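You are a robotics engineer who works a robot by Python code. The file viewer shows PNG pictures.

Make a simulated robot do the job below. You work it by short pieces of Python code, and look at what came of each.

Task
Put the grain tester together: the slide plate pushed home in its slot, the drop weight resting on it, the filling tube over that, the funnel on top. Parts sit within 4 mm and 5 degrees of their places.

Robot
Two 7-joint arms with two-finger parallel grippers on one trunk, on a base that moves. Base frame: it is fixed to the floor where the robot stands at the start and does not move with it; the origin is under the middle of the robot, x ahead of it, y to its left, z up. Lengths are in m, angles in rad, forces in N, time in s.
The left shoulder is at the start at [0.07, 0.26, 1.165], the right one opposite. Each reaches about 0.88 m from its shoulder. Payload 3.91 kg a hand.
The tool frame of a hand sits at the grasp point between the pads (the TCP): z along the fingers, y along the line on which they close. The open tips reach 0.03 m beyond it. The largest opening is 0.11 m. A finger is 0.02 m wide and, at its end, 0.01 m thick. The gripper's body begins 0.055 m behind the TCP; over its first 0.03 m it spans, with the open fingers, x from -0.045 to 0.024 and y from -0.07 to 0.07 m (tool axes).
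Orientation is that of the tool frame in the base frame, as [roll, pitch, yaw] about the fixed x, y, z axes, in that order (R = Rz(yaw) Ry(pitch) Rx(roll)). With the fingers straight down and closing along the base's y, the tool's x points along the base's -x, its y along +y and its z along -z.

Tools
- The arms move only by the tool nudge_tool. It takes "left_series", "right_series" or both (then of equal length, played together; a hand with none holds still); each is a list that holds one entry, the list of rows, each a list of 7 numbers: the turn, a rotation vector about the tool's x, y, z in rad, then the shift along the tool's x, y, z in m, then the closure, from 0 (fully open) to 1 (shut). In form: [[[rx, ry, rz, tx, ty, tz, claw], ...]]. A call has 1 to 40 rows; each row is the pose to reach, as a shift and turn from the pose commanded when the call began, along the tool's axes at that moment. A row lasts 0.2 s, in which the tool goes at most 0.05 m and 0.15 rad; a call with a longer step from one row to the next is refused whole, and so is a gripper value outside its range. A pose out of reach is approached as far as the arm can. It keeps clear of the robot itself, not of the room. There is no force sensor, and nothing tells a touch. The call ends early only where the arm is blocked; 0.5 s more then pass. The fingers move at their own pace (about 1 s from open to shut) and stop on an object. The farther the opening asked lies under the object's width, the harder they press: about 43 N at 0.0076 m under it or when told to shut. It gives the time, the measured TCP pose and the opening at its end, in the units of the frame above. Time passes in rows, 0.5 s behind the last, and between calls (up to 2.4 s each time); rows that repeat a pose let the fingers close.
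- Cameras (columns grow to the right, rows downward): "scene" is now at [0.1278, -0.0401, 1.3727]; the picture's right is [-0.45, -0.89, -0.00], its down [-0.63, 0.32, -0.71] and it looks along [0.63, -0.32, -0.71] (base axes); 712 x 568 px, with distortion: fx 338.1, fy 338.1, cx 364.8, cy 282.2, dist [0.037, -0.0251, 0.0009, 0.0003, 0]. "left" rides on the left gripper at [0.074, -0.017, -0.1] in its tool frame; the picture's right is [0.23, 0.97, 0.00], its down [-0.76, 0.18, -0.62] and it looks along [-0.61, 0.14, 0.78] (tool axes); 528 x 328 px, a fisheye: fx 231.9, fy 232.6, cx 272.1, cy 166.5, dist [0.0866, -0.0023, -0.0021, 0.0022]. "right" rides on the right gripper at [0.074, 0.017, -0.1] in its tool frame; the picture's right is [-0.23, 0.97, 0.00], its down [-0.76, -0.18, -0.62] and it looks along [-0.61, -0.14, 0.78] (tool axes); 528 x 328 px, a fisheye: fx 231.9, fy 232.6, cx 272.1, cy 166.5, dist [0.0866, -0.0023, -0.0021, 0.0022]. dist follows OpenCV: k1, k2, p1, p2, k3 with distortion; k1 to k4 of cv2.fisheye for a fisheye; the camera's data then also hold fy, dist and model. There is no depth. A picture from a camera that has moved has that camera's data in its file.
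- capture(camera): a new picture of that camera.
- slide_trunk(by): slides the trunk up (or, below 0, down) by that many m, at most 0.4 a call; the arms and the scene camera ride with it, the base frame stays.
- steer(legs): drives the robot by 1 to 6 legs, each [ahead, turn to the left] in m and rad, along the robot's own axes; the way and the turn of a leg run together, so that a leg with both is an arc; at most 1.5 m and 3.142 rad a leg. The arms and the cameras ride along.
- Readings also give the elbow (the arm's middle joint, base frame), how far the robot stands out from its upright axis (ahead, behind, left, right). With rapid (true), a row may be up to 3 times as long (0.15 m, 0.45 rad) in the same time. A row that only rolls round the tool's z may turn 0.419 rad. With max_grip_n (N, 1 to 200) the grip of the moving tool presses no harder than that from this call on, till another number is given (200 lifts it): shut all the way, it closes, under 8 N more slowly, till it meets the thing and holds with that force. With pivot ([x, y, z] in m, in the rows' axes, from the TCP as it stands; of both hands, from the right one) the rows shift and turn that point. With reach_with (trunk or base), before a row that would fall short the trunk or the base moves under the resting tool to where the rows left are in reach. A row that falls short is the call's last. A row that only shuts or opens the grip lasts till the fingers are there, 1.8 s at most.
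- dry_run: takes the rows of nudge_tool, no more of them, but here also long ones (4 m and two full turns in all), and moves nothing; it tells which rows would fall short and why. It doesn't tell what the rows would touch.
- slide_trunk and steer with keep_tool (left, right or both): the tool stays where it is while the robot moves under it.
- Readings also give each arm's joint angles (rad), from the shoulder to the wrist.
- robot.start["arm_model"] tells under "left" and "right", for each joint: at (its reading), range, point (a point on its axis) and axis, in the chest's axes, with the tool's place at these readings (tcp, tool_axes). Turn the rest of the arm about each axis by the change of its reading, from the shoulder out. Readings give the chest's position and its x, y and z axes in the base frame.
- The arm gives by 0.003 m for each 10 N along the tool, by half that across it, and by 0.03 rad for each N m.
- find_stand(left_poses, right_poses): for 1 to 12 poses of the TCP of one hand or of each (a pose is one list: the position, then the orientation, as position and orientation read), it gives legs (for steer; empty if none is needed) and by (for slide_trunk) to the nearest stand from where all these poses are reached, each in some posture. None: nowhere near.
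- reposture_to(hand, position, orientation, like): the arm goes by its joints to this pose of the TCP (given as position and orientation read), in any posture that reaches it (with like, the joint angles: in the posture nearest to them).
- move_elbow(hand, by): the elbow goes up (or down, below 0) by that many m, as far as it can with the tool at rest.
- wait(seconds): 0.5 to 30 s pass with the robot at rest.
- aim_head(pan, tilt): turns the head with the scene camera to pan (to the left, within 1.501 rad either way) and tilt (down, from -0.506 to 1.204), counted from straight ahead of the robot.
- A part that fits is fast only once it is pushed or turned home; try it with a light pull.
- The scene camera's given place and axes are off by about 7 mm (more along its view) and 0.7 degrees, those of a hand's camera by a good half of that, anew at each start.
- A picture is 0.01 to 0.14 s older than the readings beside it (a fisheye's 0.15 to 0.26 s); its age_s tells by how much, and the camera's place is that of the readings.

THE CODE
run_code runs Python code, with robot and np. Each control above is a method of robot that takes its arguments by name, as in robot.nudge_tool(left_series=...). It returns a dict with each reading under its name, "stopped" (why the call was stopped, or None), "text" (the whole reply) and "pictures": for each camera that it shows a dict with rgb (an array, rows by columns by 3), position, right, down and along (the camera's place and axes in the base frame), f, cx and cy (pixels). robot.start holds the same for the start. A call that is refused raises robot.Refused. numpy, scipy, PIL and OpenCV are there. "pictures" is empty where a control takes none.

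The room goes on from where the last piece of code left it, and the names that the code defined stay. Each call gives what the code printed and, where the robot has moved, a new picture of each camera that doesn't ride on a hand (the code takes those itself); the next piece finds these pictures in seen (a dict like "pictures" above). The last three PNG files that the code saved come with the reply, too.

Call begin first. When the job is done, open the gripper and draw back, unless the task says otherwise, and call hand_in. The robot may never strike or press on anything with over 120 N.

Request:
begin()

```text
The code runs in /workdir/runs/start0.
time_s: 0.0
left_position: [0.4494, -0.0803, 1.15]
left_orientation: [3.14, 0.0, -3.14]
left_opening: 0.1098
left_joint angles: [2.541, -0.253, -2.138, 1.485, -0.73, 0.991, -2.805]
left_elbow: [0.2897, 0.1416, 1.4512]
right_position: [0.3327, -0.4937, 1.0958]
right_orientation: [-3.141, 0.0, 3.14]
right_opening: 0.11
right_joint angles: [-0.003, 2.143, 0.202, 2.176, -1.365, 0.571, 2.299]
right_elbow: [0.1013, -0.5787, 1.3748]
trunk travel left (down, up): [-0.675, 0.265]
robot x, y, heading: [-0.001, 0.002, -0.001]
stands out: [0.501, 0.284, 0.329, 0.659]
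chest position: [-0.0003, 0.0001, 1.1646]
chest axes: [[1.0, 0.0, -0.0001], [0.0, 1.0, 0.0003], [0.0001, -0.0003, 1.0]]
head pan, tilt: [-0.473, 0.784]
at 0 s; pictures: scene
```

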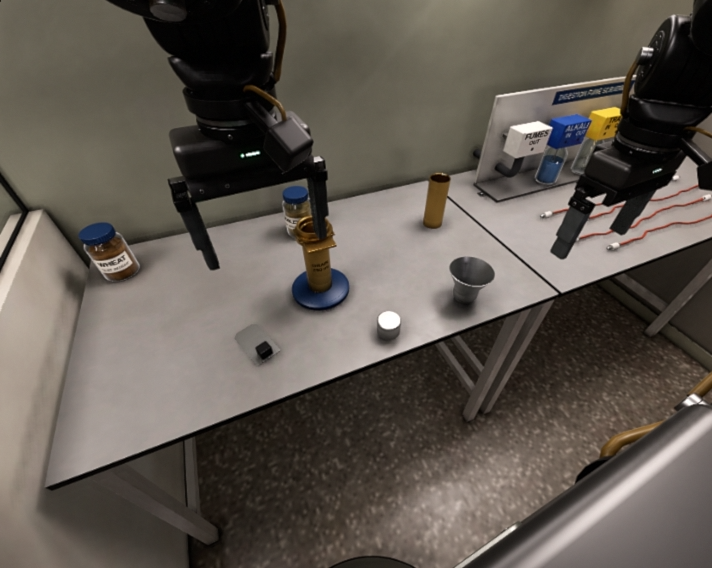

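```python
from PIL import Image
import cv2, json
print(robot.start.keys())
for k,v in robot.start.items():
    if k not in('pictures','text'): print(k,v)
p=robot.start['pictures']['scene']
print({k:v for k,v in p.items() if k!='rgb'})
Image.fromarray(p['rgb']).crop((200,150,540,400)).resize((1360,1000),Image.LANCZOS).save('s.png')
L=robot.capture(camera='left');R=robot.capture(camera='right')
print(L['text'])
pl=L['pictures']['left'];pr=R['pictures']['right']
print({k:v for k,v in pl.items() if k!='rgb'})
Image.fromarray(pl['rgb']).resize((1056,656),Image.LANCZOS).save('l.png')
Image.fromarray(pr['rgb']).resize((1056,656),Image.LANCZOS).save('r.png')
```

```text
dict_keys(['stopped', 'text', 'time_s', 'left_position', 'left_orientation', 'left_opening', 'left_joint angles', 'left_elbow', 'right_position', 'right_orientation', 'right_opening', 'right_joint angles', 'right_elbow', 'trunk travel left (down, up)', 'robot x, y, heading', 'stands out', 'chest position', 'chest axes', 'head pan, tilt', 'pictures', 'arm_model'])
stopped None
time_s 0.0
left_position [0.4494, -0.0803, 1.15]
left_orientation [3.14, 0.0, -3.14]
left_opening 0.1098
left_joint angles [2.541, -0.253, -2.138, 1.485, -0.73, 0.991, -2.805]
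left_elbow [0.2897, 0.1416, 1.4512]
right_position [0.3327, -0.4937, 1.0958]
right_orientation [-3.141, 0.0, 3.14]
right_opening 0.11
right_joint angles [-0.003, 2.143, 0.202, 2.176, -1.365, 0.571, 2.299]
right_elbow [0.1013, -0.5787, 1.3748]
trunk travel left (down, up) [-0.675, 0.265]
robot x, y, heading [-0.001, 0.002, -0.001]
stands out [0.501, 0.284, 0.329, 0.659]
chest position [-0.0003, 0.0001, 1.1646]
chest axes [[1.0, 0.0, -0.0001], [0.0, 1.0, 0.0003], [0.0001, -0.0003, 1.0]]
head pan, tilt [-0.473, 0.784]
arm_model {'left': {'at': [2.54102, -0.2536, -2.1382, 1.48597, -0.72972, 0.99117, -2.80562], 'range': [[-1.15192, 2.96706], [-0.40143, 2.56563], [-2.56563, 2.56563], [0.03491, 2.51327], [-1.46608, 1.46608], [-2.00713, 2.00713], [-3.00197, 3.00197]], 'point': [[0.0699, 0.1881, 0.0], [0.0699, 0.2605, 0.0], [0.132, 0.232, 0.0907], [0.2869, 0.1403, 0.2874], [0.3886, -0.059, 0.2185], [0.4498, -0.0804, 0.176], [0.4497, -0.0804, 0.121]], 'axis': [[0.0, -1.0, 0.0003], [-0.825, 0.0002, 0.5651], [-0.547, 0.2507, -0.7987], [0.772, 0.5201, -0.3654], [-0.5176, 0.1807, -0.8363], [0.3294, 0.9442, 0.0002], [0.0005, -0.0004, 1.0]], 'slides': [False, False, False, False, False, False, False], 'tcp': [0.4497, -0.0803, -0.014], 'tool_axes': [[-1.0, -0.0004, 0.0005], [-0.0004, 1.0, 0.0004], [-0.0005, 0.0004, -1.0]]}, 'right': {'at': [-0.00297, 2.14326, 0.20193, 2.17625, -1.36485, 0.57002, 2.29773], 'range': [[-1.15192, 2.96706], [-0.40143, 2.56563], [-2.56563, 2.56563], [0.03491, 2.51327], [-1.46608, 1.46608], [-2.00713, 2.00713], [-3.00197, 3.00197]], 'point': [[0.0699, -0.1875, 0.0001], [0.0699, -0.2598, 0.0002], [0.07, -0.3552, 0.0617], [0.1008, -0.5745, 0.2104], [0.305, -0.4622, 0.1872], [0.3328, -0.4935, 0.1219], [0.3328, -0.4935, 0.0669]], 'axis': [[0.0, -1.0, 0.0003], [-1.0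, 0.0, 0.0029], [0.0016, -0.8404, 0.542], [-0.1982, 0.531, 0.8239], [0.5591, -0.6292, 0.5399], [0.7475, 0.6642, -0.0001], [0.0002, -0.0003, -1.0]], 'slides': [False, False, False, False, False, False, False], 'tcp': [0.3328, -0.4936, -0.0681], 'tool_axes': [[-1.0, 0.0005, -0.0002], [0.0005, 1.0, -0.0003], [0.0002, -0.0003, -1.0]]}}
{'position': array([ 0.1278, -0.0401,  1.3727]), 'right': array([-4.548e-01, -8.906e-01, -2.000e-04]), 'down': array([-0.6291,  0.3214, -0.7077]), 'along': array([ 0.6304, -0.3218, -0.7065]), 'f': 338.1, 'cx': 364.8, 'cy': 282.2, 'fy': 338.1, 'dist': array([ 0.037 , -0.0251,  0.0009,  0.0003,  0.    ]), 'model': 'radial', 'age_s': 0.025}
taken
{'position': array([ 0.3774, -0.0978,  1.2504]), 'right': array([-0.2283,  0.9736,  0.0023]), 'down': array([0.7628, 0.1774, 0.6218]), 'along': array([ 0.6049,  0.1438, -0.7832]), 'f': 231.9, 'cx': 272.1, 'cy': 166.5, 'fy': 232.6, 'dist': array([ 0.0866, -0.0023, -0.0021,  0.0022]), 'model': 'fisheye', 'age_s': 0.219}
at 0 s; pictures: s.png, l.png, r.png
```

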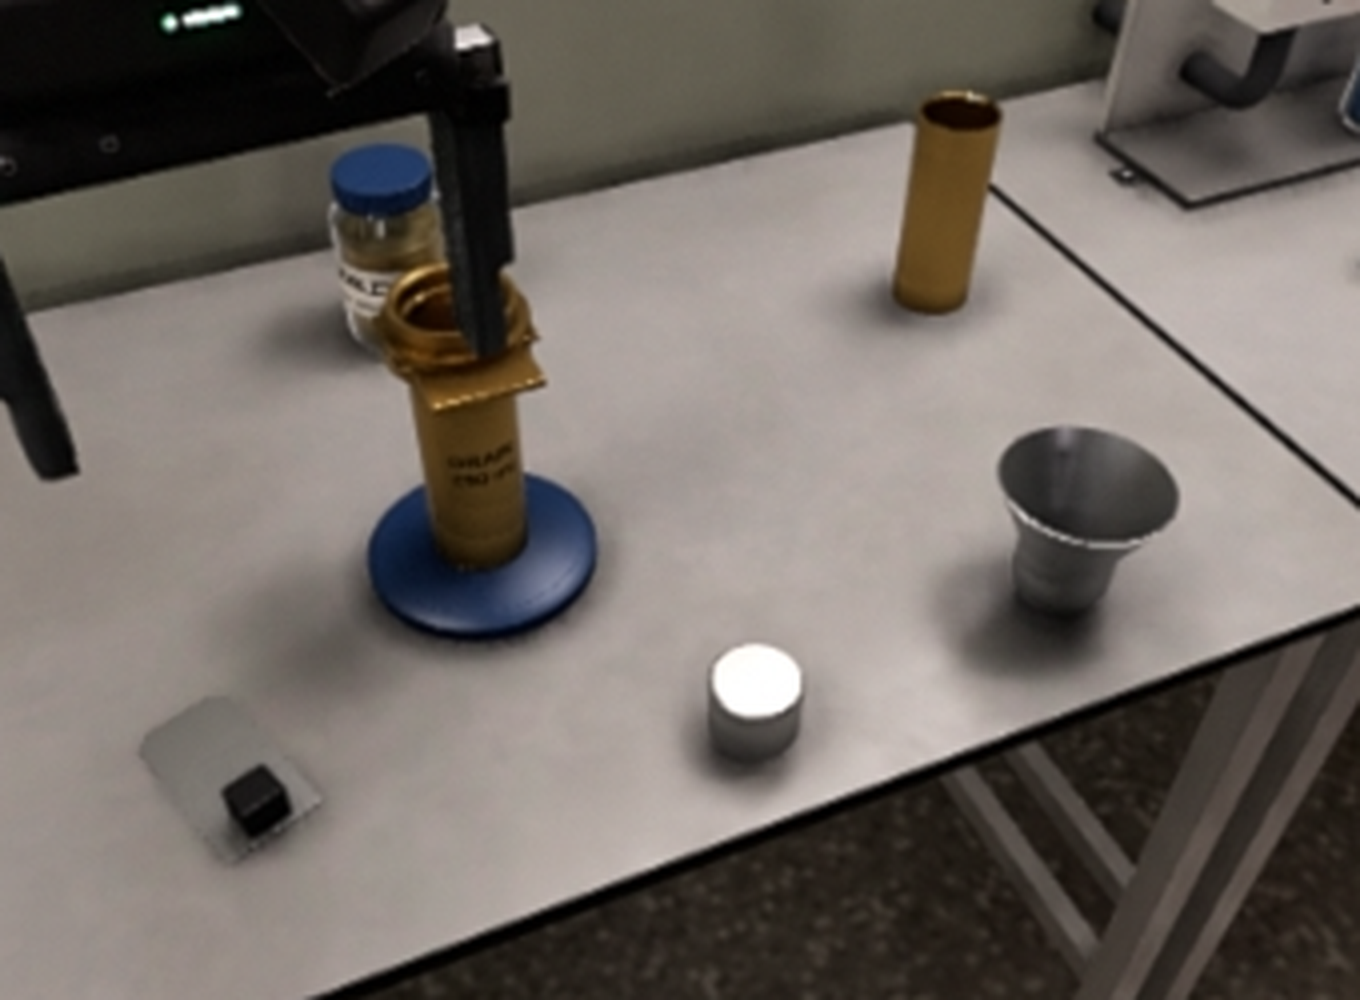

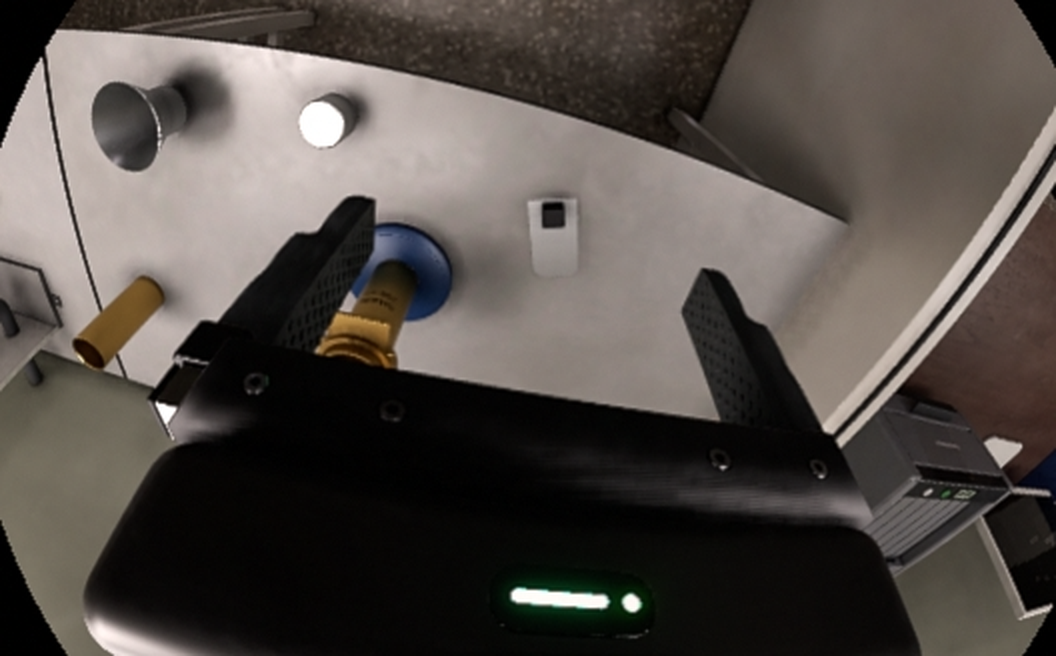

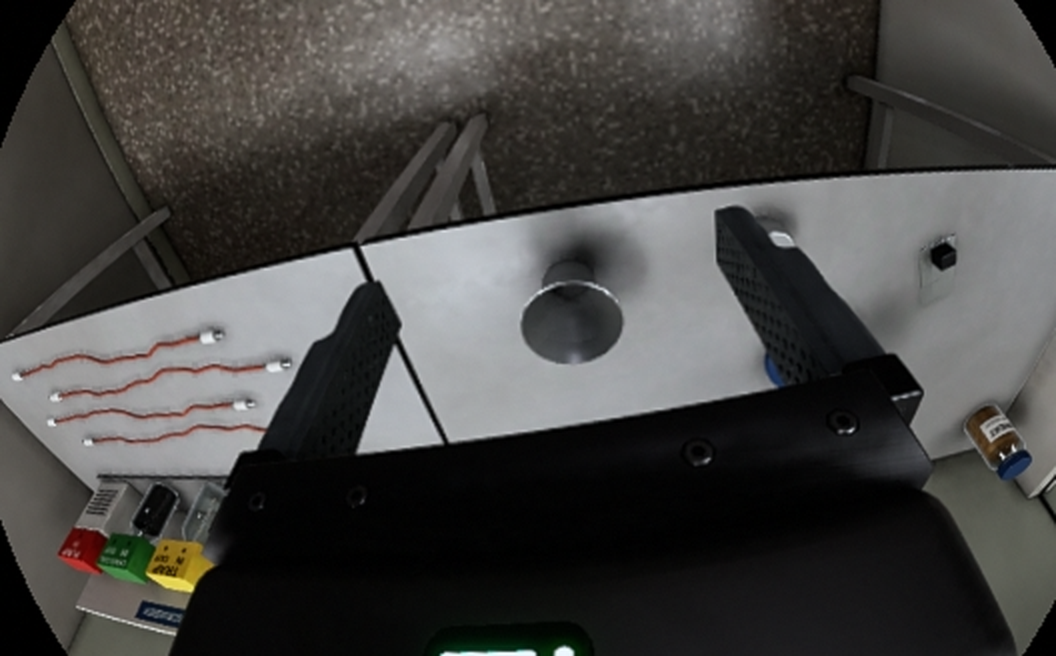

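```python
from scipy.spatial.transform import Rotation as Rot
from scipy.optimize import least_squares
np.set_printoptions(precision=4,suppress=True,linewidth=150)
def Kof(p): return np.array([[p['f'],0,p['cx']],[0,p['fy'],p['cy']],[0,0,1.]])
def Rc(p):
    M=np.array([p['right'],p['down'],p['along']],float).T
    U,_,Vt=np.linalg.svd(M); return U@Vt
def ray(p,u,v):
    pt=np.array([[[u,v]]],float)
    if p['model']=='fisheye': n=cv2.fisheye.undistortPoints(pt,Kof(p),np.array(p['dist'],float))[0,0]
    else: n=cv2.undistortPoints(pt,Kof(p),np.array(p['dist'],float))[0,0]
    d=Rc(p)@np.array([n[0],n[1],1.]); return np.array(p['position'],float),d/np.linalg.norm(d)
def proj(p,P):
    P=np.atleast_2d(np.array(P,float)); c=(P-p['position'])@Rc(p)
    if p['model']=='fisheye':
        r=np.hypot(c[:,0],c[:,1]); th=np.arctan2(r,c[:,2]); k=p['dist']
        td=th*(1+k[0]*th**2+k[1]*th**4+k[2]*th**6+k[3]*th**8); s=td/np.maximum(r,1e-12)
        return np.stack([p['f']*c[:,0]*s+p['cx'],p['fy']*c[:,1]*s+p['cy']],1)
    return cv2.projectPoints(c.reshape(-1,1,3),np.zeros(3),np.zeros(3),Kof(p),np.array(p['dist'],float))[0].reshape(-1,2)
def onz(p,u,v,z):
    o,d=ray(p,u,v); return o+d*(z-o[2])/d[2]
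def tri(obs):
    A=np.zeros((3,3));b=np.zeros(3);rs=[ray(*o) for o in obs]
    for o,d in rs:
        M=np.eye(3)-np.outer(d,d);A+=M;b+=M@o
    X=np.linalg.solve(A,b)
    return X,[round(float(np.linalg.norm(np.cross(X-o,d))),4) for o,d in rs]
ps=p
def S(x,y): return (ps,200+x/4-0.375,150+y/4-.375)
def H(pp,x,y): return (pp,x/2-.25,y/2-.25)
print('weight top',tri([S(757,681),H(pl,323,124)]))
print('knob top',tri([S(255,790),H(pl,554,214),H(pr,944,257)]))
print('funnel top',tri([S(1089,486),H(pl,127,127),H(pr,572,321)]))
print('tube top',tri([S(960,110),H(pl,90,352)]))
print('plate corner',tri([S(229,866),H(pl,577,198)]),tri([S(323,800),H(pl,528,200)]))
print('table corner',tri([(ps,47,487),H(pl,848,221)]), tri([(ps,560,293),H(pl,43,30),H(pr,357,243)]))
print('base centre',tri([S(483,552),H(pl,401,271)]))
```

```text
weight top (array([ 0.5226, -0.2989,  0.7848]), [0.0026, 0.0026])
knob top (array([ 0.5849, -0.0377,  0.7714]), [0.0039, 0.004, 0.0016])
funnel top (array([ 0.5288, -0.5149,  0.8357]), [0.0068, 0.0054, 0.0025])
tube top (array([ 0.8448, -0.6503,  0.8838]), [0.0062, 0.0062])
plate corner (array([ 0.5651, -0.0132,  0.7495]), [0.0018, 0.0018]) (array([ 0.5774, -0.0678,  0.7564]), [0.0014, 0.0014])
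table corner (array([0.4997, 0.3442, 0.7445]), [0.0054, 0.0054]) (array([ 0.4348, -0.7408,  0.7424]), [0.0083, 0.0047, 0.0039])
base centre (array([ 0.6801, -0.2006,  0.7899]), [0.0016, 0.0016])
at 0 s; pictures: none, as the robot has not moved
```

```python
def atxy(p,u,v,xy):
    o,d=ray(p,u,v); t=np.dot(np.array(xy)-o[:2],d[:2])/np.dot(d[:2],d[:2]); return o+t*d
print(onz(*S(483,552),0.765),onz(*H(pl,401,271),0.765))
c=onz(*S(483,552),0.765)
print(atxy(*S(458,308),c[:2]))
print('ledge',tri([S(434,409),H(pl,390,320)]),tri([S(545,382),H(pl,338,312)]))
print('tube base',onz(*S(930,292),0.75), onz(*H(pl,150,290),0.75))
print('funnel base',onz(*S(1057,580),0.75))
ST={}
def upd(r):
    for k,v in r.items():
        if k not in('pictures',): ST[k]=v
    return r
upd(robot.start)
def pose(h): return np.array(ST[h+'_position'],float),Rot.from_euler('xyz',ST[h+'_orientation'])
CMD={h:pose(h) for h in('left','right')}
CL={'left':0.,'right':0.}
def rows_for(h,wps,vmax=0.03,wmax=0.1):
    P0,R0=CMD[h];rows=[];Pc,Rcur=P0,R0
    for (P,Rr,cl) in wps:
        P=Pc if P is None else np.array(P,float);Rr=Rcur if Rr is None else Rr
        dr=(Rcur.inv()*Rr).as_rotvec()
        n=max(1,int(np.ceil(max(np.linalg.norm(P-Pc)/vmax,np.linalg.norm(dr)/wmax)-1e-6)))
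        for i in range(1,n+1):
            Pi=Pc+(P-Pc)*i/n;Ri=Rcur*Rot.from_rotvec(dr*i/n)
            rows.append([*map(float,(R0.inv()*Ri).as_rotvec()),*map(float,R0.inv().apply(Pi-P0)),float(cl)])
        Pc,Rcur=P,Rr
    return rows,Pc,Rcur
def go(h,P=None,R=None,cl=None,v=0.03,w=0.1,via=(),quiet=False,**kw):
    cl=CL[h] if cl is None else cl
    rows,Pe,Re=rows_for(h,[(a,b,cl) for a,b in via]+[(P,R,cl)],v,w)
    assert len(rows)<=40,len(rows)
    r=upd(robot.nudge_tool(**{h+'_series':[rows]},**kw));CL[h]=cl
    Pm,Rm=pose(h);e=Pm-Pe;er=(Rm*Re.inv()).as_rotvec()
    if r['stopped'] or np.linalg.norm(e)>0.01:
        print('!!',r['stopped'],r['text']);CMD[h]=(Pm,Rm)
    else: CMD[h]=(Pe,Re)
    if not quiet: print(h,'at',Pm,'err',e,'rot err',er,'open',ST[h+'_opening'],'t',ST['time_s'])
    return r
def dry(h,P=None,R=None,via=()):
    rows,_,_=rows_for(h,[(a,b,CL[h]) for a,b in via]+[(P,R,CL[h])],0.05,0.15)
    r=robot.dry_run(**{h+'_series':[rows]});print(r['text']);return r
def down(yaw=0,pitch=0,roll=0):
    # yaw 0: camera on the robot's side; pitch>0: fingers lean forward
    return Rot.from_euler('z',yaw)*Rot.from_euler('y',-pitch)*Rot.from_euler('x',roll)*Rot.from_matrix(np.diag([-1.,1,-1]))
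PICS={}
def cap(cam,name,crop=None,z=2):
    p=robot.capture(camera=cam)['pictures'][cam];p['tcp']=pose(cam) if cam!='scene' else None;PICS[name]=p
    show(name,crop,z);return p
def show(name,crop=None,z=2,fn=None,gamma=1):
    a=PICS[name]['rgb']
    if gamma!=1: a=(255*(a/255.)**gamma).astype(np.uint8)
    im=Image.fromarray(a)
    if crop: im=im.crop(crop)
    im.resize((im.width*z,im.height*z),Image.LANCZOS).save(fn or name+'.png')
PICS['s0']=ps;PICS['l0']=pl;PICS['r0']=pr
print(down(0,0.3).as_matrix())
```

```text
[ 0.7035 -0.2091  0.765 ] [ 0.6967 -0.2045  0.765 ]
[ 0.7024 -0.213   0.9497]
ledge (array([ 0.6138, -0.1681,  0.9631]), [0.0003, 0.0003]) (array([ 0.6357, -0.2271,  0.9392]), [0.0061, 0.0061])
tube base [ 0.8239 -0.6341  0.75  ] [ 0.8188 -0.6204  0.75  ]
funnel base [ 0.5313 -0.5248  0.75  ]
[[-0.9553  0.      0.2955]
 [ 0.      1.      0.    ]
 [-0.2955  0.     -0.9553]]
at 0 s; pictures: none, as the robot has not moved
```

```python
dry('left',[0.59,-0.18,1.04],down(0,0.35))
go('left',[0.59,-0.18,1.04],down(0,0.35))
cap('left','l1')
```

```text
left hand would fall short: row 1, 2, 3, 4, 5 (row 1: the arm would meet the robot's body; short by 0.02 m and 0.035 rad; no clear posture reaches the last pose from here; it does with the tool turned by [-0.244, 0.0, -0.087] rad about the base axes; with reach_with the robot looks for a place from which the rows are in reach)
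!! None time_s: 1.4
left_position: [0.4636, -0.0923, 1.1406]
left_orientation: [-3.141, 0.032, 3.142]
left_opening: 0.1098
left_joint angles: [2.416, -0.271, -1.995, 1.377, -1.047, 0.885, -2.995]
left_elbow: [0.3163, 0.1321, 1.4246]
left hand out of reach, approached as far as the arm can: row 1 (row 1: the arm would meet the robot's body; short by 0.009 m and 0.017 rad)
right_position: [0.3325, -0.4932, 1.0962]
right_orientation: [-3.141, 0.0, 3.14]
right_opening: 0.11
right_joint angles: [-0.003, 2.143, 0.201, 2.176, -1.365, 0.571, 2.297]
right_elbow: [0.1013, -0.5787, 1.3748]
left joints allow a turn about the tool's z of: [0.0, -6.109]
trunk travel left (down, up): [-0.675, 0.265]
robot x, y, heading: [-0.001, 0.002, -0.001]
stands out: [0.507, 0.284, 0.331, 0.659]
chest position: [0.0002, -0.0007, 1.1655]
chest axes: [[1.0, 0.0, 0.0], [0.0, 1.0, -0.0004], [0.0, 0.0004, 1.0]]
head pan, tilt: [-0.473, 0.784]
left at [ 0.4636 -0.0923  1.1406] err [-0.1264  0.0877  0.1006] rot err [-0.0006  0.318   0.0003] open 0.1098 t 1.4
at 1 s; pictures: scene, l1.png
```

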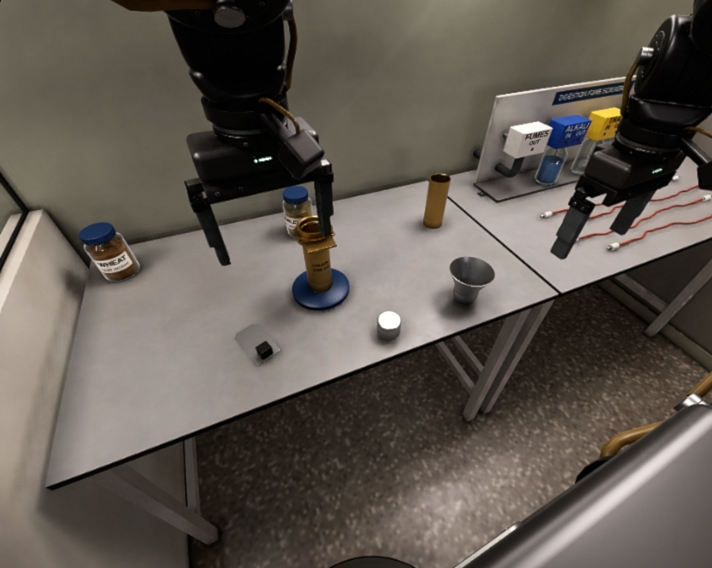

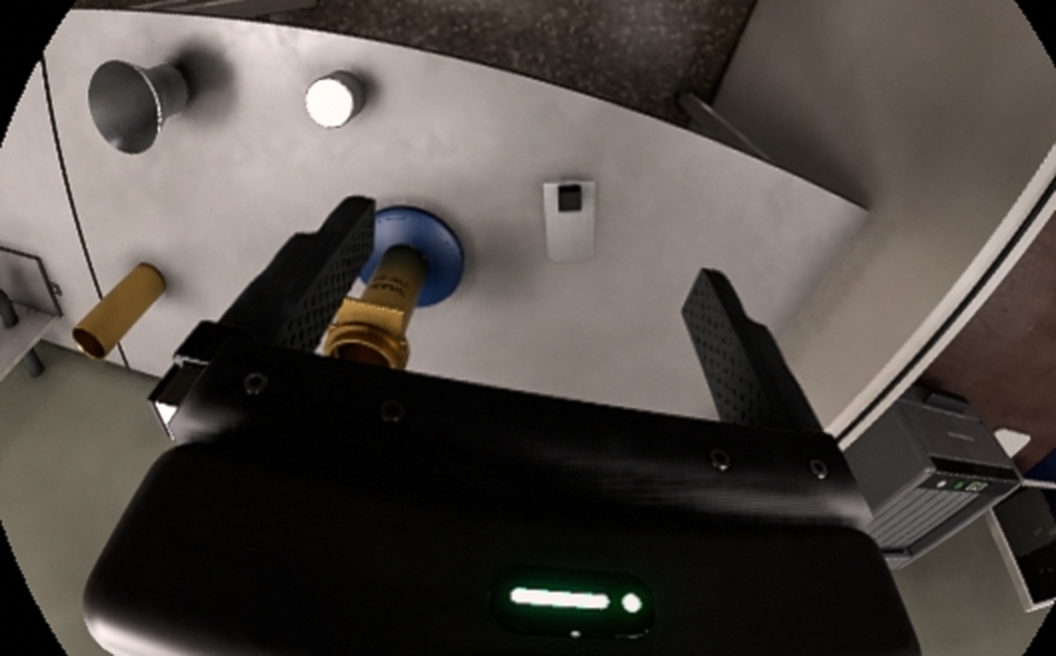

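```python
AM=robot.start['arm_model']
def fk(h,q,full=False):
    m=AM[h];Rm=np.eye(3);t=np.zeros(3);pts=[]
    for i in range(7):
        a=np.array(m['axis'][i]);a/=np.linalg.norm(a);pt=np.array(m['point'][i])
        pts.append(Rm@pt+t)
        Ri=Rot.from_rotvec(a*(q[i]-m['at'][i])).as_matrix()
        t=t+Rm@(pt-Ri@pt);Rm=Rm@Ri
    P=Rm@np.array(m['tcp'])+t;A=Rm@np.array(m['tool_axes']).T
    return (P,A,np.array(pts)) if full else (P,A)
def chest(): return np.array(ST['chest position']),np.array(ST['chest axes']).T
def ik(h,P,R,C=None,seeds=12,q0=None,verbose=True):
    c,Ca=chest() if C is None else C
    Pl=Ca.T@(np.array(P)-c);Al=Ca.T@R.as_matrix();rg=np.array(AM[h]['range']);mid=rg.mean(1);hw=(rg[:,1]-rg[:,0])/2
    def f(q,w):
        p_,a_=fk(h,q);return np.r_[(p_-Pl)*3,Rot.from_matrix(a_@Al.T).as_rotvec(),w*((q-mid)/hw)**3]
    out=[];rs=np.random.RandomState(0)
    for s in range(seeds):
        qi=np.clip(np.array(q0),rg[:,0]+1e-3,rg[:,1]-1e-3) if (q0 is not None and s==0) else mid+hw*rs.uniform(-.8,.8,7)
        r=least_squares(f,qi,bounds=(rg[:,0],rg[:,1]),args=(0.02,),max_nfev=60)
        e=np.linalg.norm(f(r.x,0))
        if e<0.01 and not any(np.abs(r.x-o).max()<0.2 for o in out):
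            out.append(r.x)
            if verbose: print(h,r.x.round(2),'margin',np.minimum(r.x-rg[:,0],rg[:,1]-r.x).min().round(2),'elbow',(Ca@fk(h,r.x,True)[2][3]+c).round(2))
    return out
print(fk('left',ST['left_joint angles']),ST['left_position'])
print('edge',onz(ps,47,487,0.75),onz(ps,560,293,0.75),onz(ps,300,383,0.75), 'back',onz(ps,448,197,0.75),onz(ps,85,290,0.75))
C=(np.array([0.14,0,1.165]),np.eye(3))
for nm,h,P,R in [('plate','right',[0.585,-0.04,0.77],down()),('slot','right',[0.66,-0.21,0.96],down()),('tube','right',[0.82,-0.63,0.85],down(-0.4,0.9)),('top','right',[0.7,-0.21,1.1],down(0,0.9)),('plateL','left',[0.585,-0.04,0.77],down()),('slotL','left',[0.66,-0.21,0.96],down())]:
    print(nm);ik(h,P,R,C,seeds=6)
```

```text
(array([ 0.4643, -0.0916, -0.0251]), array([[-0.9994,  0.0009,  0.0347],
       [ 0.0009,  1.    ,  0.0005],
       [-0.0347,  0.0005, -0.9994]])) [0.4636, -0.0923, 1.1406]
edge [0.5008 0.3463 0.75  ] [ 0.4274 -0.7414  0.75  ] [ 0.4883 -0.0785  0.75  ] back [ 0.9249 -0.7711  0.75  ] [0.9799 0.3161 0.75  ]
plate
right [ 1.63 -0.   -2.17  1.74 -0.97 -0.03 -3.  ] margin 0.0 elbow [ 0.59 -0.23  1.17]
slot
tube
right [ 0.58  0.77 -0.1   1.18 -0.56 -0.75  0.98] margin 0.9 elbow [ 0.39 -0.52  0.95]
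top
right [ 2.32  0.48 -2.13  2.28 -1.15 -0.5  -2.98] margin 0.02 elbow [ 0.48 -0.41  1.39]
plateL
left [ 1.61 -0.2  -2.15  1.53 -0.99  0.06 -2.97] margin 0.03 elbow [0.58 0.16 1.16]
slotL
at 1 s; pictures: none, as the robot has not moved
```

```python
def ik(h,P,R,C=None,seeds=12,q0=None,verbose=True):
    c,Ca=chest() if C is None else C
    Pl=Ca.T@(np.array(P)-c);Al=Ca.T@R.as_matrix();rg=np.array(AM[h]['range']);mid=rg.mean(1);hw=(rg[:,1]-rg[:,0])/2
    def f(q,w):
        p_,a_=fk(h,q);return np.r_[(p_-Pl)*3,Rot.from_matrix(a_@Al.T).as_rotvec(),w*((q-mid)/hw)**3]
    out=[];rs=np.random.RandomState(0)
    for s in range(seeds):
        qi=np.clip(np.array(q0),rg[:,0]+1e-3,rg[:,1]-1e-3) if (q0 is not None and s==0) else mid+hw*rs.uniform(-.6,.6,7)
        r=least_squares(f,qi,bounds=(rg[:,0],rg[:,1]),args=(0.05,),max_nfev=40)
        r=least_squares(f,r.x,bounds=(rg[:,0],rg[:,1]),args=(0.001,),max_nfev=8)
        e=np.linalg.norm(f(r.x,0))
        if e<0.01 and not any(np.abs(r.x-o).max()<0.3 for o in out):
            out.append(r.x)
            if verbose: print('  ',h,r.x.round(2),'margin',np.minimum(r.x-rg[:,0],rg[:,1]-r.x).min().round(2),'elbow',(Ca@fk(h,r.x,True)[2][3]+c).round(2))
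    return out
FL=Rot.from_euler('z',np.pi)
def nat(yaw=0,pitch=0,roll=0): return down(yaw,pitch,roll)*FL
import time;t0=time.time()
for cz in (1.165,1.3):
  C=(np.array([0.14,0,cz]),np.eye(3));print('----',cz)
  for nm,h,P,R in [('plate','right',[0.585,-0.04,0.77],nat(0,0.5)),('slot','right',[0.66,-0.21,0.96],nat(0,.5)),('slot v','right',[0.66,-0.21,0.96],nat(0,0)),('plate cam near','right',[0.585,-0.04,0.77],down(0,0.3)),('slot cam near','right',[0.66,-0.21,0.96],down(0,.3)),('tube','right',[0.82,-0.63,0.85],nat(-0.2,1.2)),('top','right',[0.7,-0.21,1.1],nat(0,1.2))]:
    print(nm);ik(h,P,R,C,seeds=4)
print(time.time()-t0)
```

```text
---- 1.165
plate
   right [ 0.34  0.14 -0.89  2.01 -0.18 -1.8  -2.07] margin 0.21 elbow [ 0.35 -0.29  0.81]
slot
   right [ 2.03  0.5  -2.11  2.22 -1.13 -0.35  0.08] margin 0.3 elbow [ 0.53 -0.42  1.31]
slot v
   right [ 2.04  0.44 -2.13  1.84 -1.12  0.31 -0.21] margin 0.34 elbow [ 0.53 -0.4   1.31]
plate cam near
   right [ 0.36  0.07 -0.89  1.94  0.26 -1.94  0.64] margin 0.07 elbow [ 0.36 -0.26  0.82]
slot cam near
tube
   right [ 0.81  1.11 -1.18  1.21  0.06 -0.25 -1.68] margin 1.17 elbow [ 0.36 -0.59  1.04]
   right [ 1.09  0.06  1.68  1.2  -0.25 -1.07  1.78] margin 0.46 elbow [ 0.54 -0.31  0.99]
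top
   right [ 2.35  0.23 -2.4   2.4  -1.21 -0.95  0.6 ] margin 0.11 elbow [ 0.49 -0.33  1.41]
---- 1.3
plate
   right [ 0.54  0.25 -1.26  1.64 -0.63 -1.38 -1.25] margin 0.63 elbow [ 0.41 -0.32  0.98]
   right [ 0.02 -0.21 -0.69  1.58  1.08 -1.06  2.69] margin 0.19 elbow [ 0.24 -0.16  0.94]
slot
   right [ 1.62  0.52 -2.04  2.07 -1.11 -0.67 -0.09] margin 0.36 elbow [ 0.55 -0.43  1.3 ]
   right [ 0.64  0.49 -1.12  2.05  1.31 -1.92  3.  ] margin 0.0 elbow [ 0.43 -0.41  1.03]
slot v
   right [ 1.7   0.44 -2.08  1.74 -1.1   0.04 -0.3 ] margin 0.36 elbow [ 0.56 -0.4   1.33]
plate cam near
   right [ 0.24  0.08 -0.78  1.62 -0.28 -1.51  1.06] margin 0.48 elbow [ 0.32 -0.27  0.94]
slot cam near
   right [ 1.61  0.53 -1.95  1.95 -1.16 -0.4   2.95] margin 0.05 elbow [ 0.55 -0.43  1.3 ]
tube
   right [ 0.71  0.8  -1.26  0.65  0.28  0.03 -1.66] margin 0.62 elbow [ 0.4  -0.51  1.09]
   right [ 0.82  0.26  1.66  0.6  -0.45 -0.64  1.91] margin 0.56 elbow [ 0.47 -0.39  1.05]
top
   right [ 0.89  0.75 -1.06  2.3  -0.57 -1.48 -1.36] margin 0.21 elbow [ 0.45 -0.5   1.13]
   right [ 0.34 -0.27 -0.25  2.3   1.31 -1.19  1.82] margin 0.13 elbow [ 0.36 -0.15  0.97]
13.046088933944702
at 1 s; pictures: none, as the robot has not moved
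```

```python
ims=[]
for i,(pan,tilt) in enumerate([(1.0,0.7),(0,1.15),(-1.3,0.85)]):
    r=upd(robot.aim_head(pan=pan,tilt=tilt))
    cap('scene','h%d'%i,z=1)
r=upd(robot.aim_head(pan=-0.35,tilt=0.7))
```

```text
at 9 s; pictures: scene, h0.png, h1.png, h2.png
```

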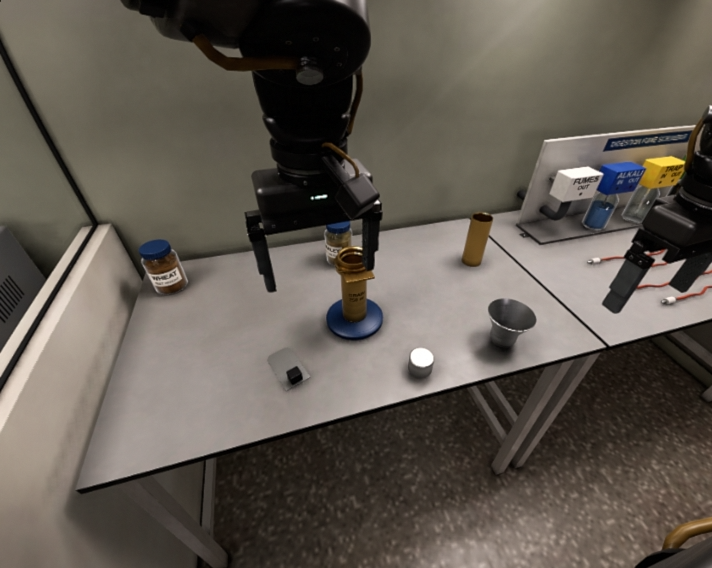

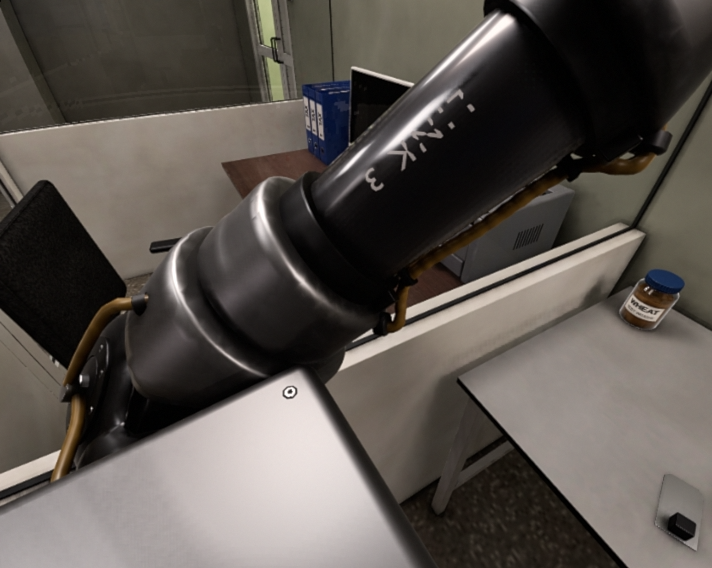

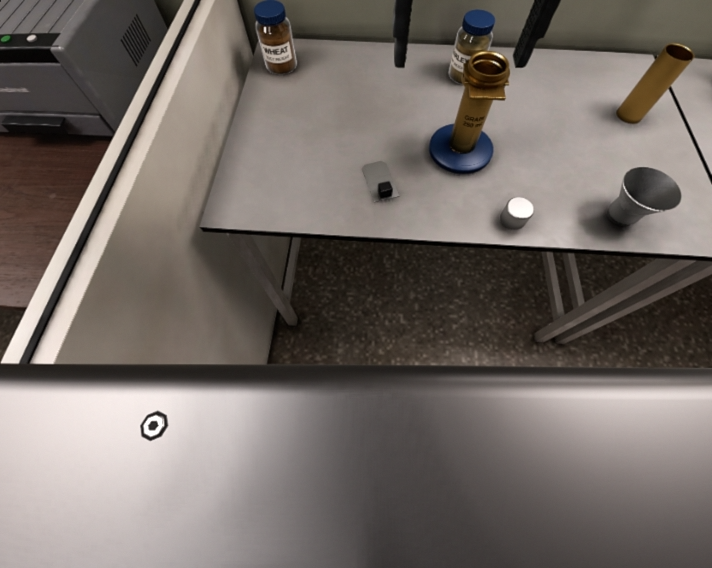

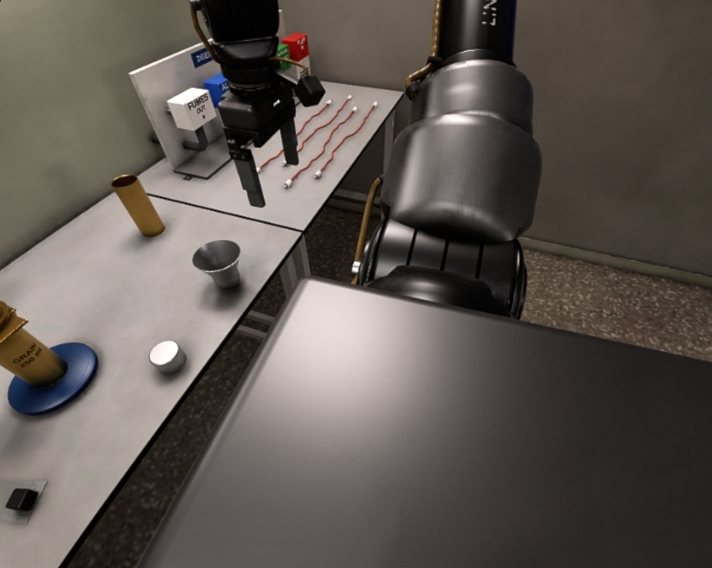

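```python
def plane(p,a,b):
    o,d1=ray(p,*a);_,d2=ray(p,*b);n=np.cross(d1,d2);n/=np.linalg.norm(n);return n,n@o
def hitplane(p,uv,pl_):
    o,d=ray(p,*uv);return o+d*(pl_[1]-pl_[0]@o)/(pl_[0]@d)
# inner top edge of the low wall, strip of glass
pl1=plane(PICS['h1'],(200,0),(25,362))
print([hitplane(pl,(x/2,y/2),pl1) for x,y in[(1050,172),(850,425)]])
print('wall foot',onz(PICS['h1'],268,362,0),onz(PICS['h1'],277,315,0))
print('base front',onz(ps,372,556,0.3),onz(ps,372,556,0.2))
r=dry('right',[0.33,-0.49,1.1],down(0,-0.6))
```

```text
[array([0.3226, 0.432 , 0.8973]), array([0.7041, 0.3947, 0.904 ])]
wall foot [0.3725 0.3802 0.    ] [0.566  0.3662 0.    ]
base front [ 0.2284 -0.111   0.3   ] [ 0.2378 -0.1176  0.2   ]
every row is in reach
at 9 s; pictures: scene
```

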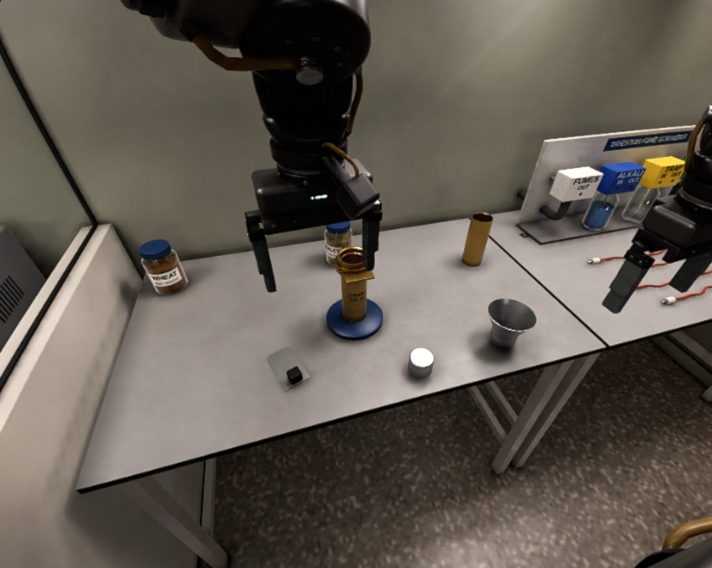

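```python
go('right',[0.33,-0.49,1.1],down(0,-0.6))
cap('right','r1')
```

```text
right at [ 0.3301 -0.4899  1.1016] err [0.0001 0.0001 0.0016] rot err [ 0.0013 -0.001  -0.0015] open 0.11 t 10.5
at 11 s; pictures: scene, r1.png
```

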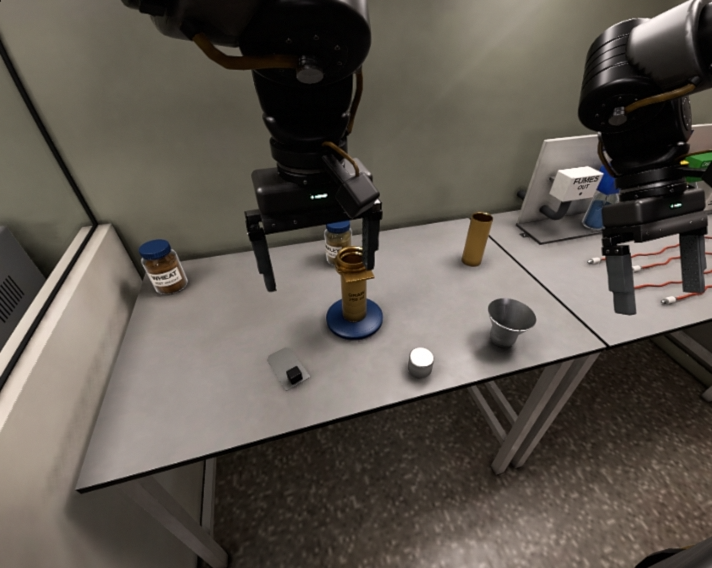

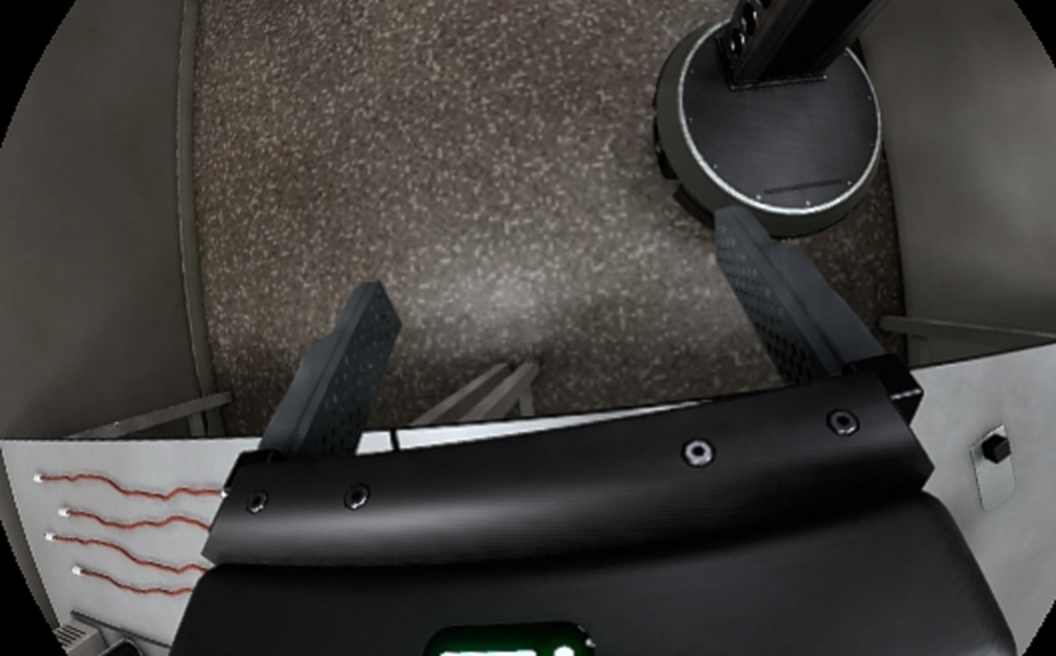

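```python
go('right',[0.33,-0.49,1.1],down(0,0))
r=upd(robot.steer(legs=[[0,-1.03],[0.233,0],[0,0.963]]))
print(r['text'])
CMD={h:pose(h) for h in('left','right')}
upd(robot.aim_head(pan=0,tilt=0.8));
```

```text
right at [ 0.3307 -0.491   1.1014] err [ 0.0007 -0.001   0.0014] rot err [-0.0026 -0.      0.0026] open 0.11 t 12.3
time_s: 19.2
left_position: [0.5718, -0.3341, 1.14]
left_orientation: [3.142, 0.035, 3.055]
left_opening: 0.1098
left_joint angles: [2.416, -0.271, -1.995, 1.377, -1.045, 0.885, -2.993]
left_elbow: [0.4436, -0.0979, 1.4238]
right_position: [0.4028, -0.7188, 1.1008]
right_orientation: [-3.141, 0.0, 3.059]
right_opening: 0.11
right_joint angles: [0.033, 2.243, 0.08, 2.192, -1.218, 0.595, 2.316]
right_elbow: [0.1645, -0.7618, 1.4053]
trunk travel left (down, up): [-0.675, 0.265]
robot x, y, heading: [0.1203, -0.2011, -0.083]
stands out: [0.507, 0.284, 0.329, 0.639]
chest position: [0.1164, -0.202, 1.1659]
chest axes: [[0.9963, -0.086, 0.0002], [0.086, 0.9963, 0.0008], [-0.0002, -0.0008, 1.0]]
head pan, tilt: [-0.349, 0.702]
at 20 s; pictures: scene
```

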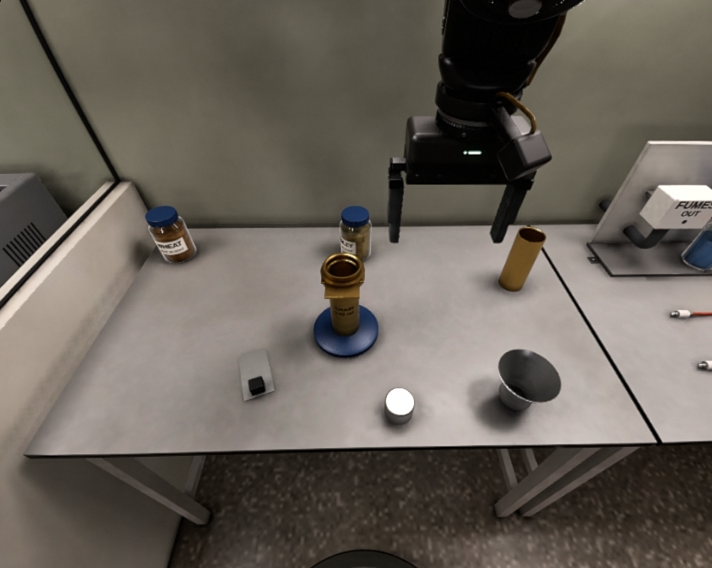

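```python
PICS['s1']=seen['scene']
def chest(): return np.array(ST['chest position']),np.array(ST['chest axes']).T
for nm,h,P,R in [('plate near','left',[0.585,-0.04,0.77],down(0.2,0.2)),('slot near','left',[0.65,-0.21,0.96],down(-0.07,.2)),('plate nat','left',[0.585,-0.04,0.77],nat(0.2,0.2)),('slot nat','left',[0.65,-0.21,0.96],nat(-0.07,.2)),
  ('plate near','right',[0.585,-0.04,0.77],down(0.2,0.2)),('slot near','right',[0.65,-0.21,0.96],down(-0.07,.2)),('plate nat','right',[0.585,-0.04,0.77],nat(0.2,0.2)),('slot nat','right',[0.65,-0.21,0.96],nat(-0.07,.2))]:
    print(nm);ik(h,P,R,seeds=6)
```

```text
plate near
   left [ 1.6   0.4  -2.17  2.03 -1.08 -0.42 -2.85] margin 0.16 elbow [0.58 0.14 1.16]
slot near
   left [ 2.07  0.   -2.15  1.74 -0.96  0.21 -2.98] margin 0.02 elbow [ 0.55 -0.    1.33]
plate nat
   left [ 1.57  0.42 -2.12  2.03 -1.12 -0.43  0.29] margin 0.34 elbow [0.58 0.15 1.15]
slot nat
   left [ 2.01  0.04 -2.04  1.73 -1.09  0.17  0.12] margin 0.38 elbow [0.56 0.01 1.31]
plate near
slot near
   right [ 2.07 -0.18 -2.14  1.56 -0.95  0.29 -2.97] margin 0.03 elbow [ 0.5  -0.4   1.33]
plate nat
slot nat
   right [ 1.99 -0.14 -2.01  1.54 -1.1   0.23  0.1 ] margin 0.26 elbow [ 0.51 -0.41  1.3 ]
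at 20 s; pictures: none, as the robot has not moved
```

```python
def gochk(h,P=None,R=None,via=(),**kw):
    rows,_,_=rows_for(h,[(a,b,CL[h]) for a,b in via]+[(P,R,CL[h])],0.05,0.15)
    r=robot.dry_run(**{h+'_series':[rows]})
    if 'every row is in reach' not in r['text']:
        print('DRY:',r['text']);raise RuntimeError('not in reach')
    r=go(h,P,R,via=via,**kw);print('   q',ST[h+'_joint angles'],'elbow',ST[h+'_elbow']);return r
P0,R0=CMD['left']
gochk('left',[0.56,-0.15,1.12],nat(-0.07,0.1),via=[([0.56,-0.24,1.14],R0*Rot.from_euler('z',-1.57))],w=0.14)
gochk('left',[0.62,-0.2,1.02],nat(-0.07,0.8))
cap('left','l2')
```

```text
DRY: left hand would fall short: row 22 (row 22: joint 3, 7 at its end (1 is at the shoulder); short by 0.006 m and 2.862 rad; another posture of the arm reaches the last pose; with reach_with the robot looks for a place from which the rows are in reach)
Traceback (most recent call last):
  File "code12", line 9, in <module>
    gochk('left',[0.56,-0.15,1.12],nat(-0.07,0.1),via=[([0.56,-0.24,1.14],R0*Rot.from_euler('z',-1.57))],w=0.14)
    ~~~~~^^^^^^^^^^^^^^^^^^^^^^^^^^^^^^^^^^^^^^^^^^^^^^^^^^^^^^^^^^^^^^^^^^^^^^^^^^^^^^^^^^^^^^^^^^^^^^^^^^^^^^^
  File "code12", line 6, in gochk
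    print('DRY:',r['text']);raise RuntimeError('not in reach')
                            ^^^^^^^^^^^^^^^^^^^^^^^^^^^^^^^^^^
RuntimeError: not in reach
at 20 s; pictures: scene
```

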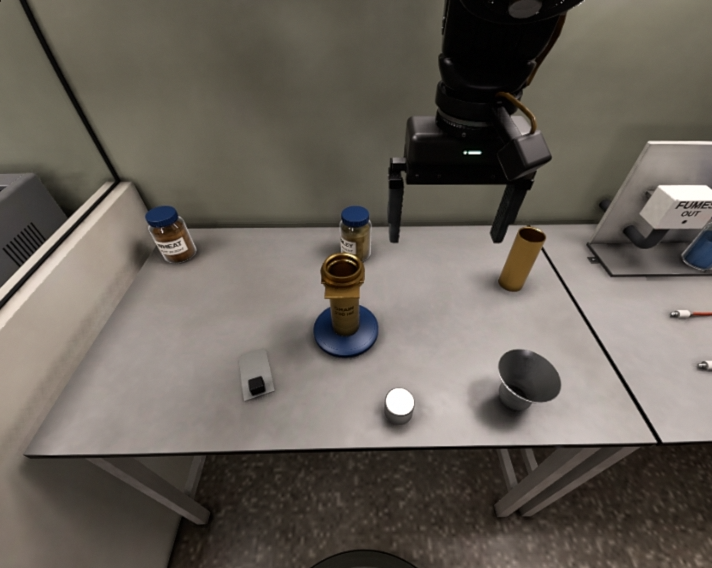

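```python
P0,R0=CMD['left']
gochk('left',[0.56,-0.24,1.14],R0*Rot.from_euler('z',-1.57),w=0.14)
gochk('left',[0.56,-0.15,1.12],nat(-0.07,0.1),w=0.14)
gochk('left',[0.62,-0.2,1.02],nat(-0.07,0.7))
cap('left','l2')
```

```text
left at [ 0.5606 -0.239   1.1397] err [ 0.0006  0.001  -0.0003] rot err [ 0.0033 -0.0009  0.0042] open 0.1098 t 23.3
   q [2.367, 0.007, -1.847, 1.705, -1.189, 0.719, -1.407] elbow [0.4749, 0.0005, 1.4262]
left at [ 0.5597 -0.1498  1.1201] err [-0.0003  0.0002  0.0001] rot err [-0.0024  0.0022  0.0007] open 0.1098 t 26.1
   q [2.339, 0.253, -1.815, 2.009, -1.223, 0.557, 0.222] elbow [0.4881, 0.0934, 1.4215]
left at [ 0.6209 -0.1961  1.0208] err [0.0009 0.0039 0.0008] rot err [ 0.0011 -0.0021 -0.003 ] open 0.1098 t 27.8
   q [2.204, -0.051, -2.035, 2.169, -1.227, -0.304, 0.623] elbow [0.5165, -0.0244, 1.3785]
at 28 s; pictures: scene, l2.png
```

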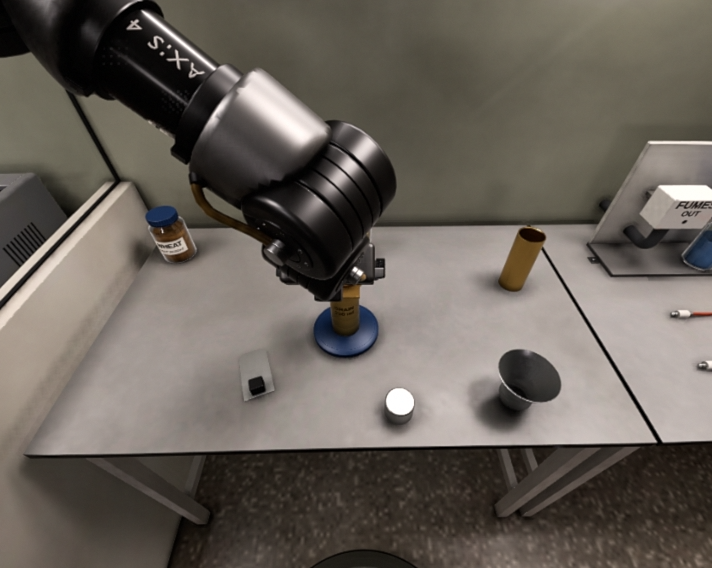

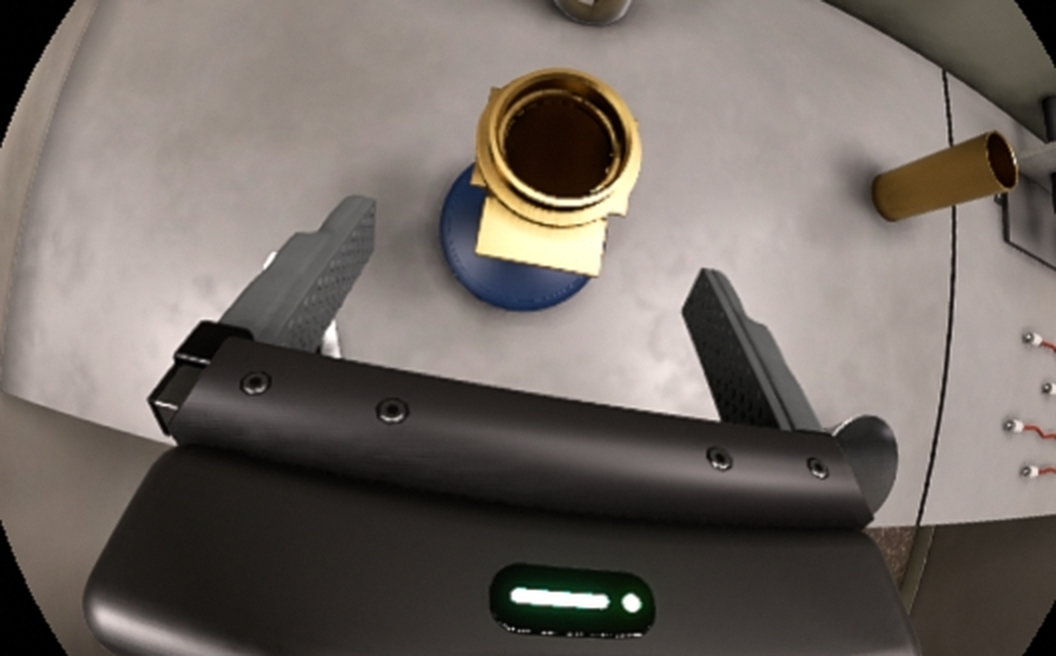

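```python
show('l2',(210,20,340,165),7,'a.png',gamma=1.6)
print(PICS['l2']['position'])
upd(robot.wait(seconds=0.5));print(pose('left')[0])
gochk('left',[0.61,-0.19,0.95],nat(-0.07,1.15))
upd(robot.wait(seconds=0.5));print(pose('left')[0])
cap('left','l3')
```

```text
[ 0.6133 -0.1778  1.1437]
[ 0.6209 -0.1963  1.0209]
DRY: left hand would fall short: row 2, 3 (row 2: the arm would meet the robot's body; short by 0.007 m and 0.052 rad; another posture of the arm reaches the last pose; with reach_with the robot looks for a place from which the rows are in reach)
Traceback (most recent call last):
  File "code14", line 5, in <module>
    gochk('left',[0.61,-0.19,0.95],nat(-0.07,1.15))
    ~~~~~^^^^^^^^^^^^^^^^^^^^^^^^^^^^^^^^^^^^^^^^^^
  File "code12", line 6, in gochk
    print('DRY:',r['text']);raise RuntimeError('not in reach')
                            ^^^^^^^^^^^^^^^^^^^^^^^^^^^^^^^^^^
RuntimeError: not in reach
at 28 s; pictures: scene, a.png
```

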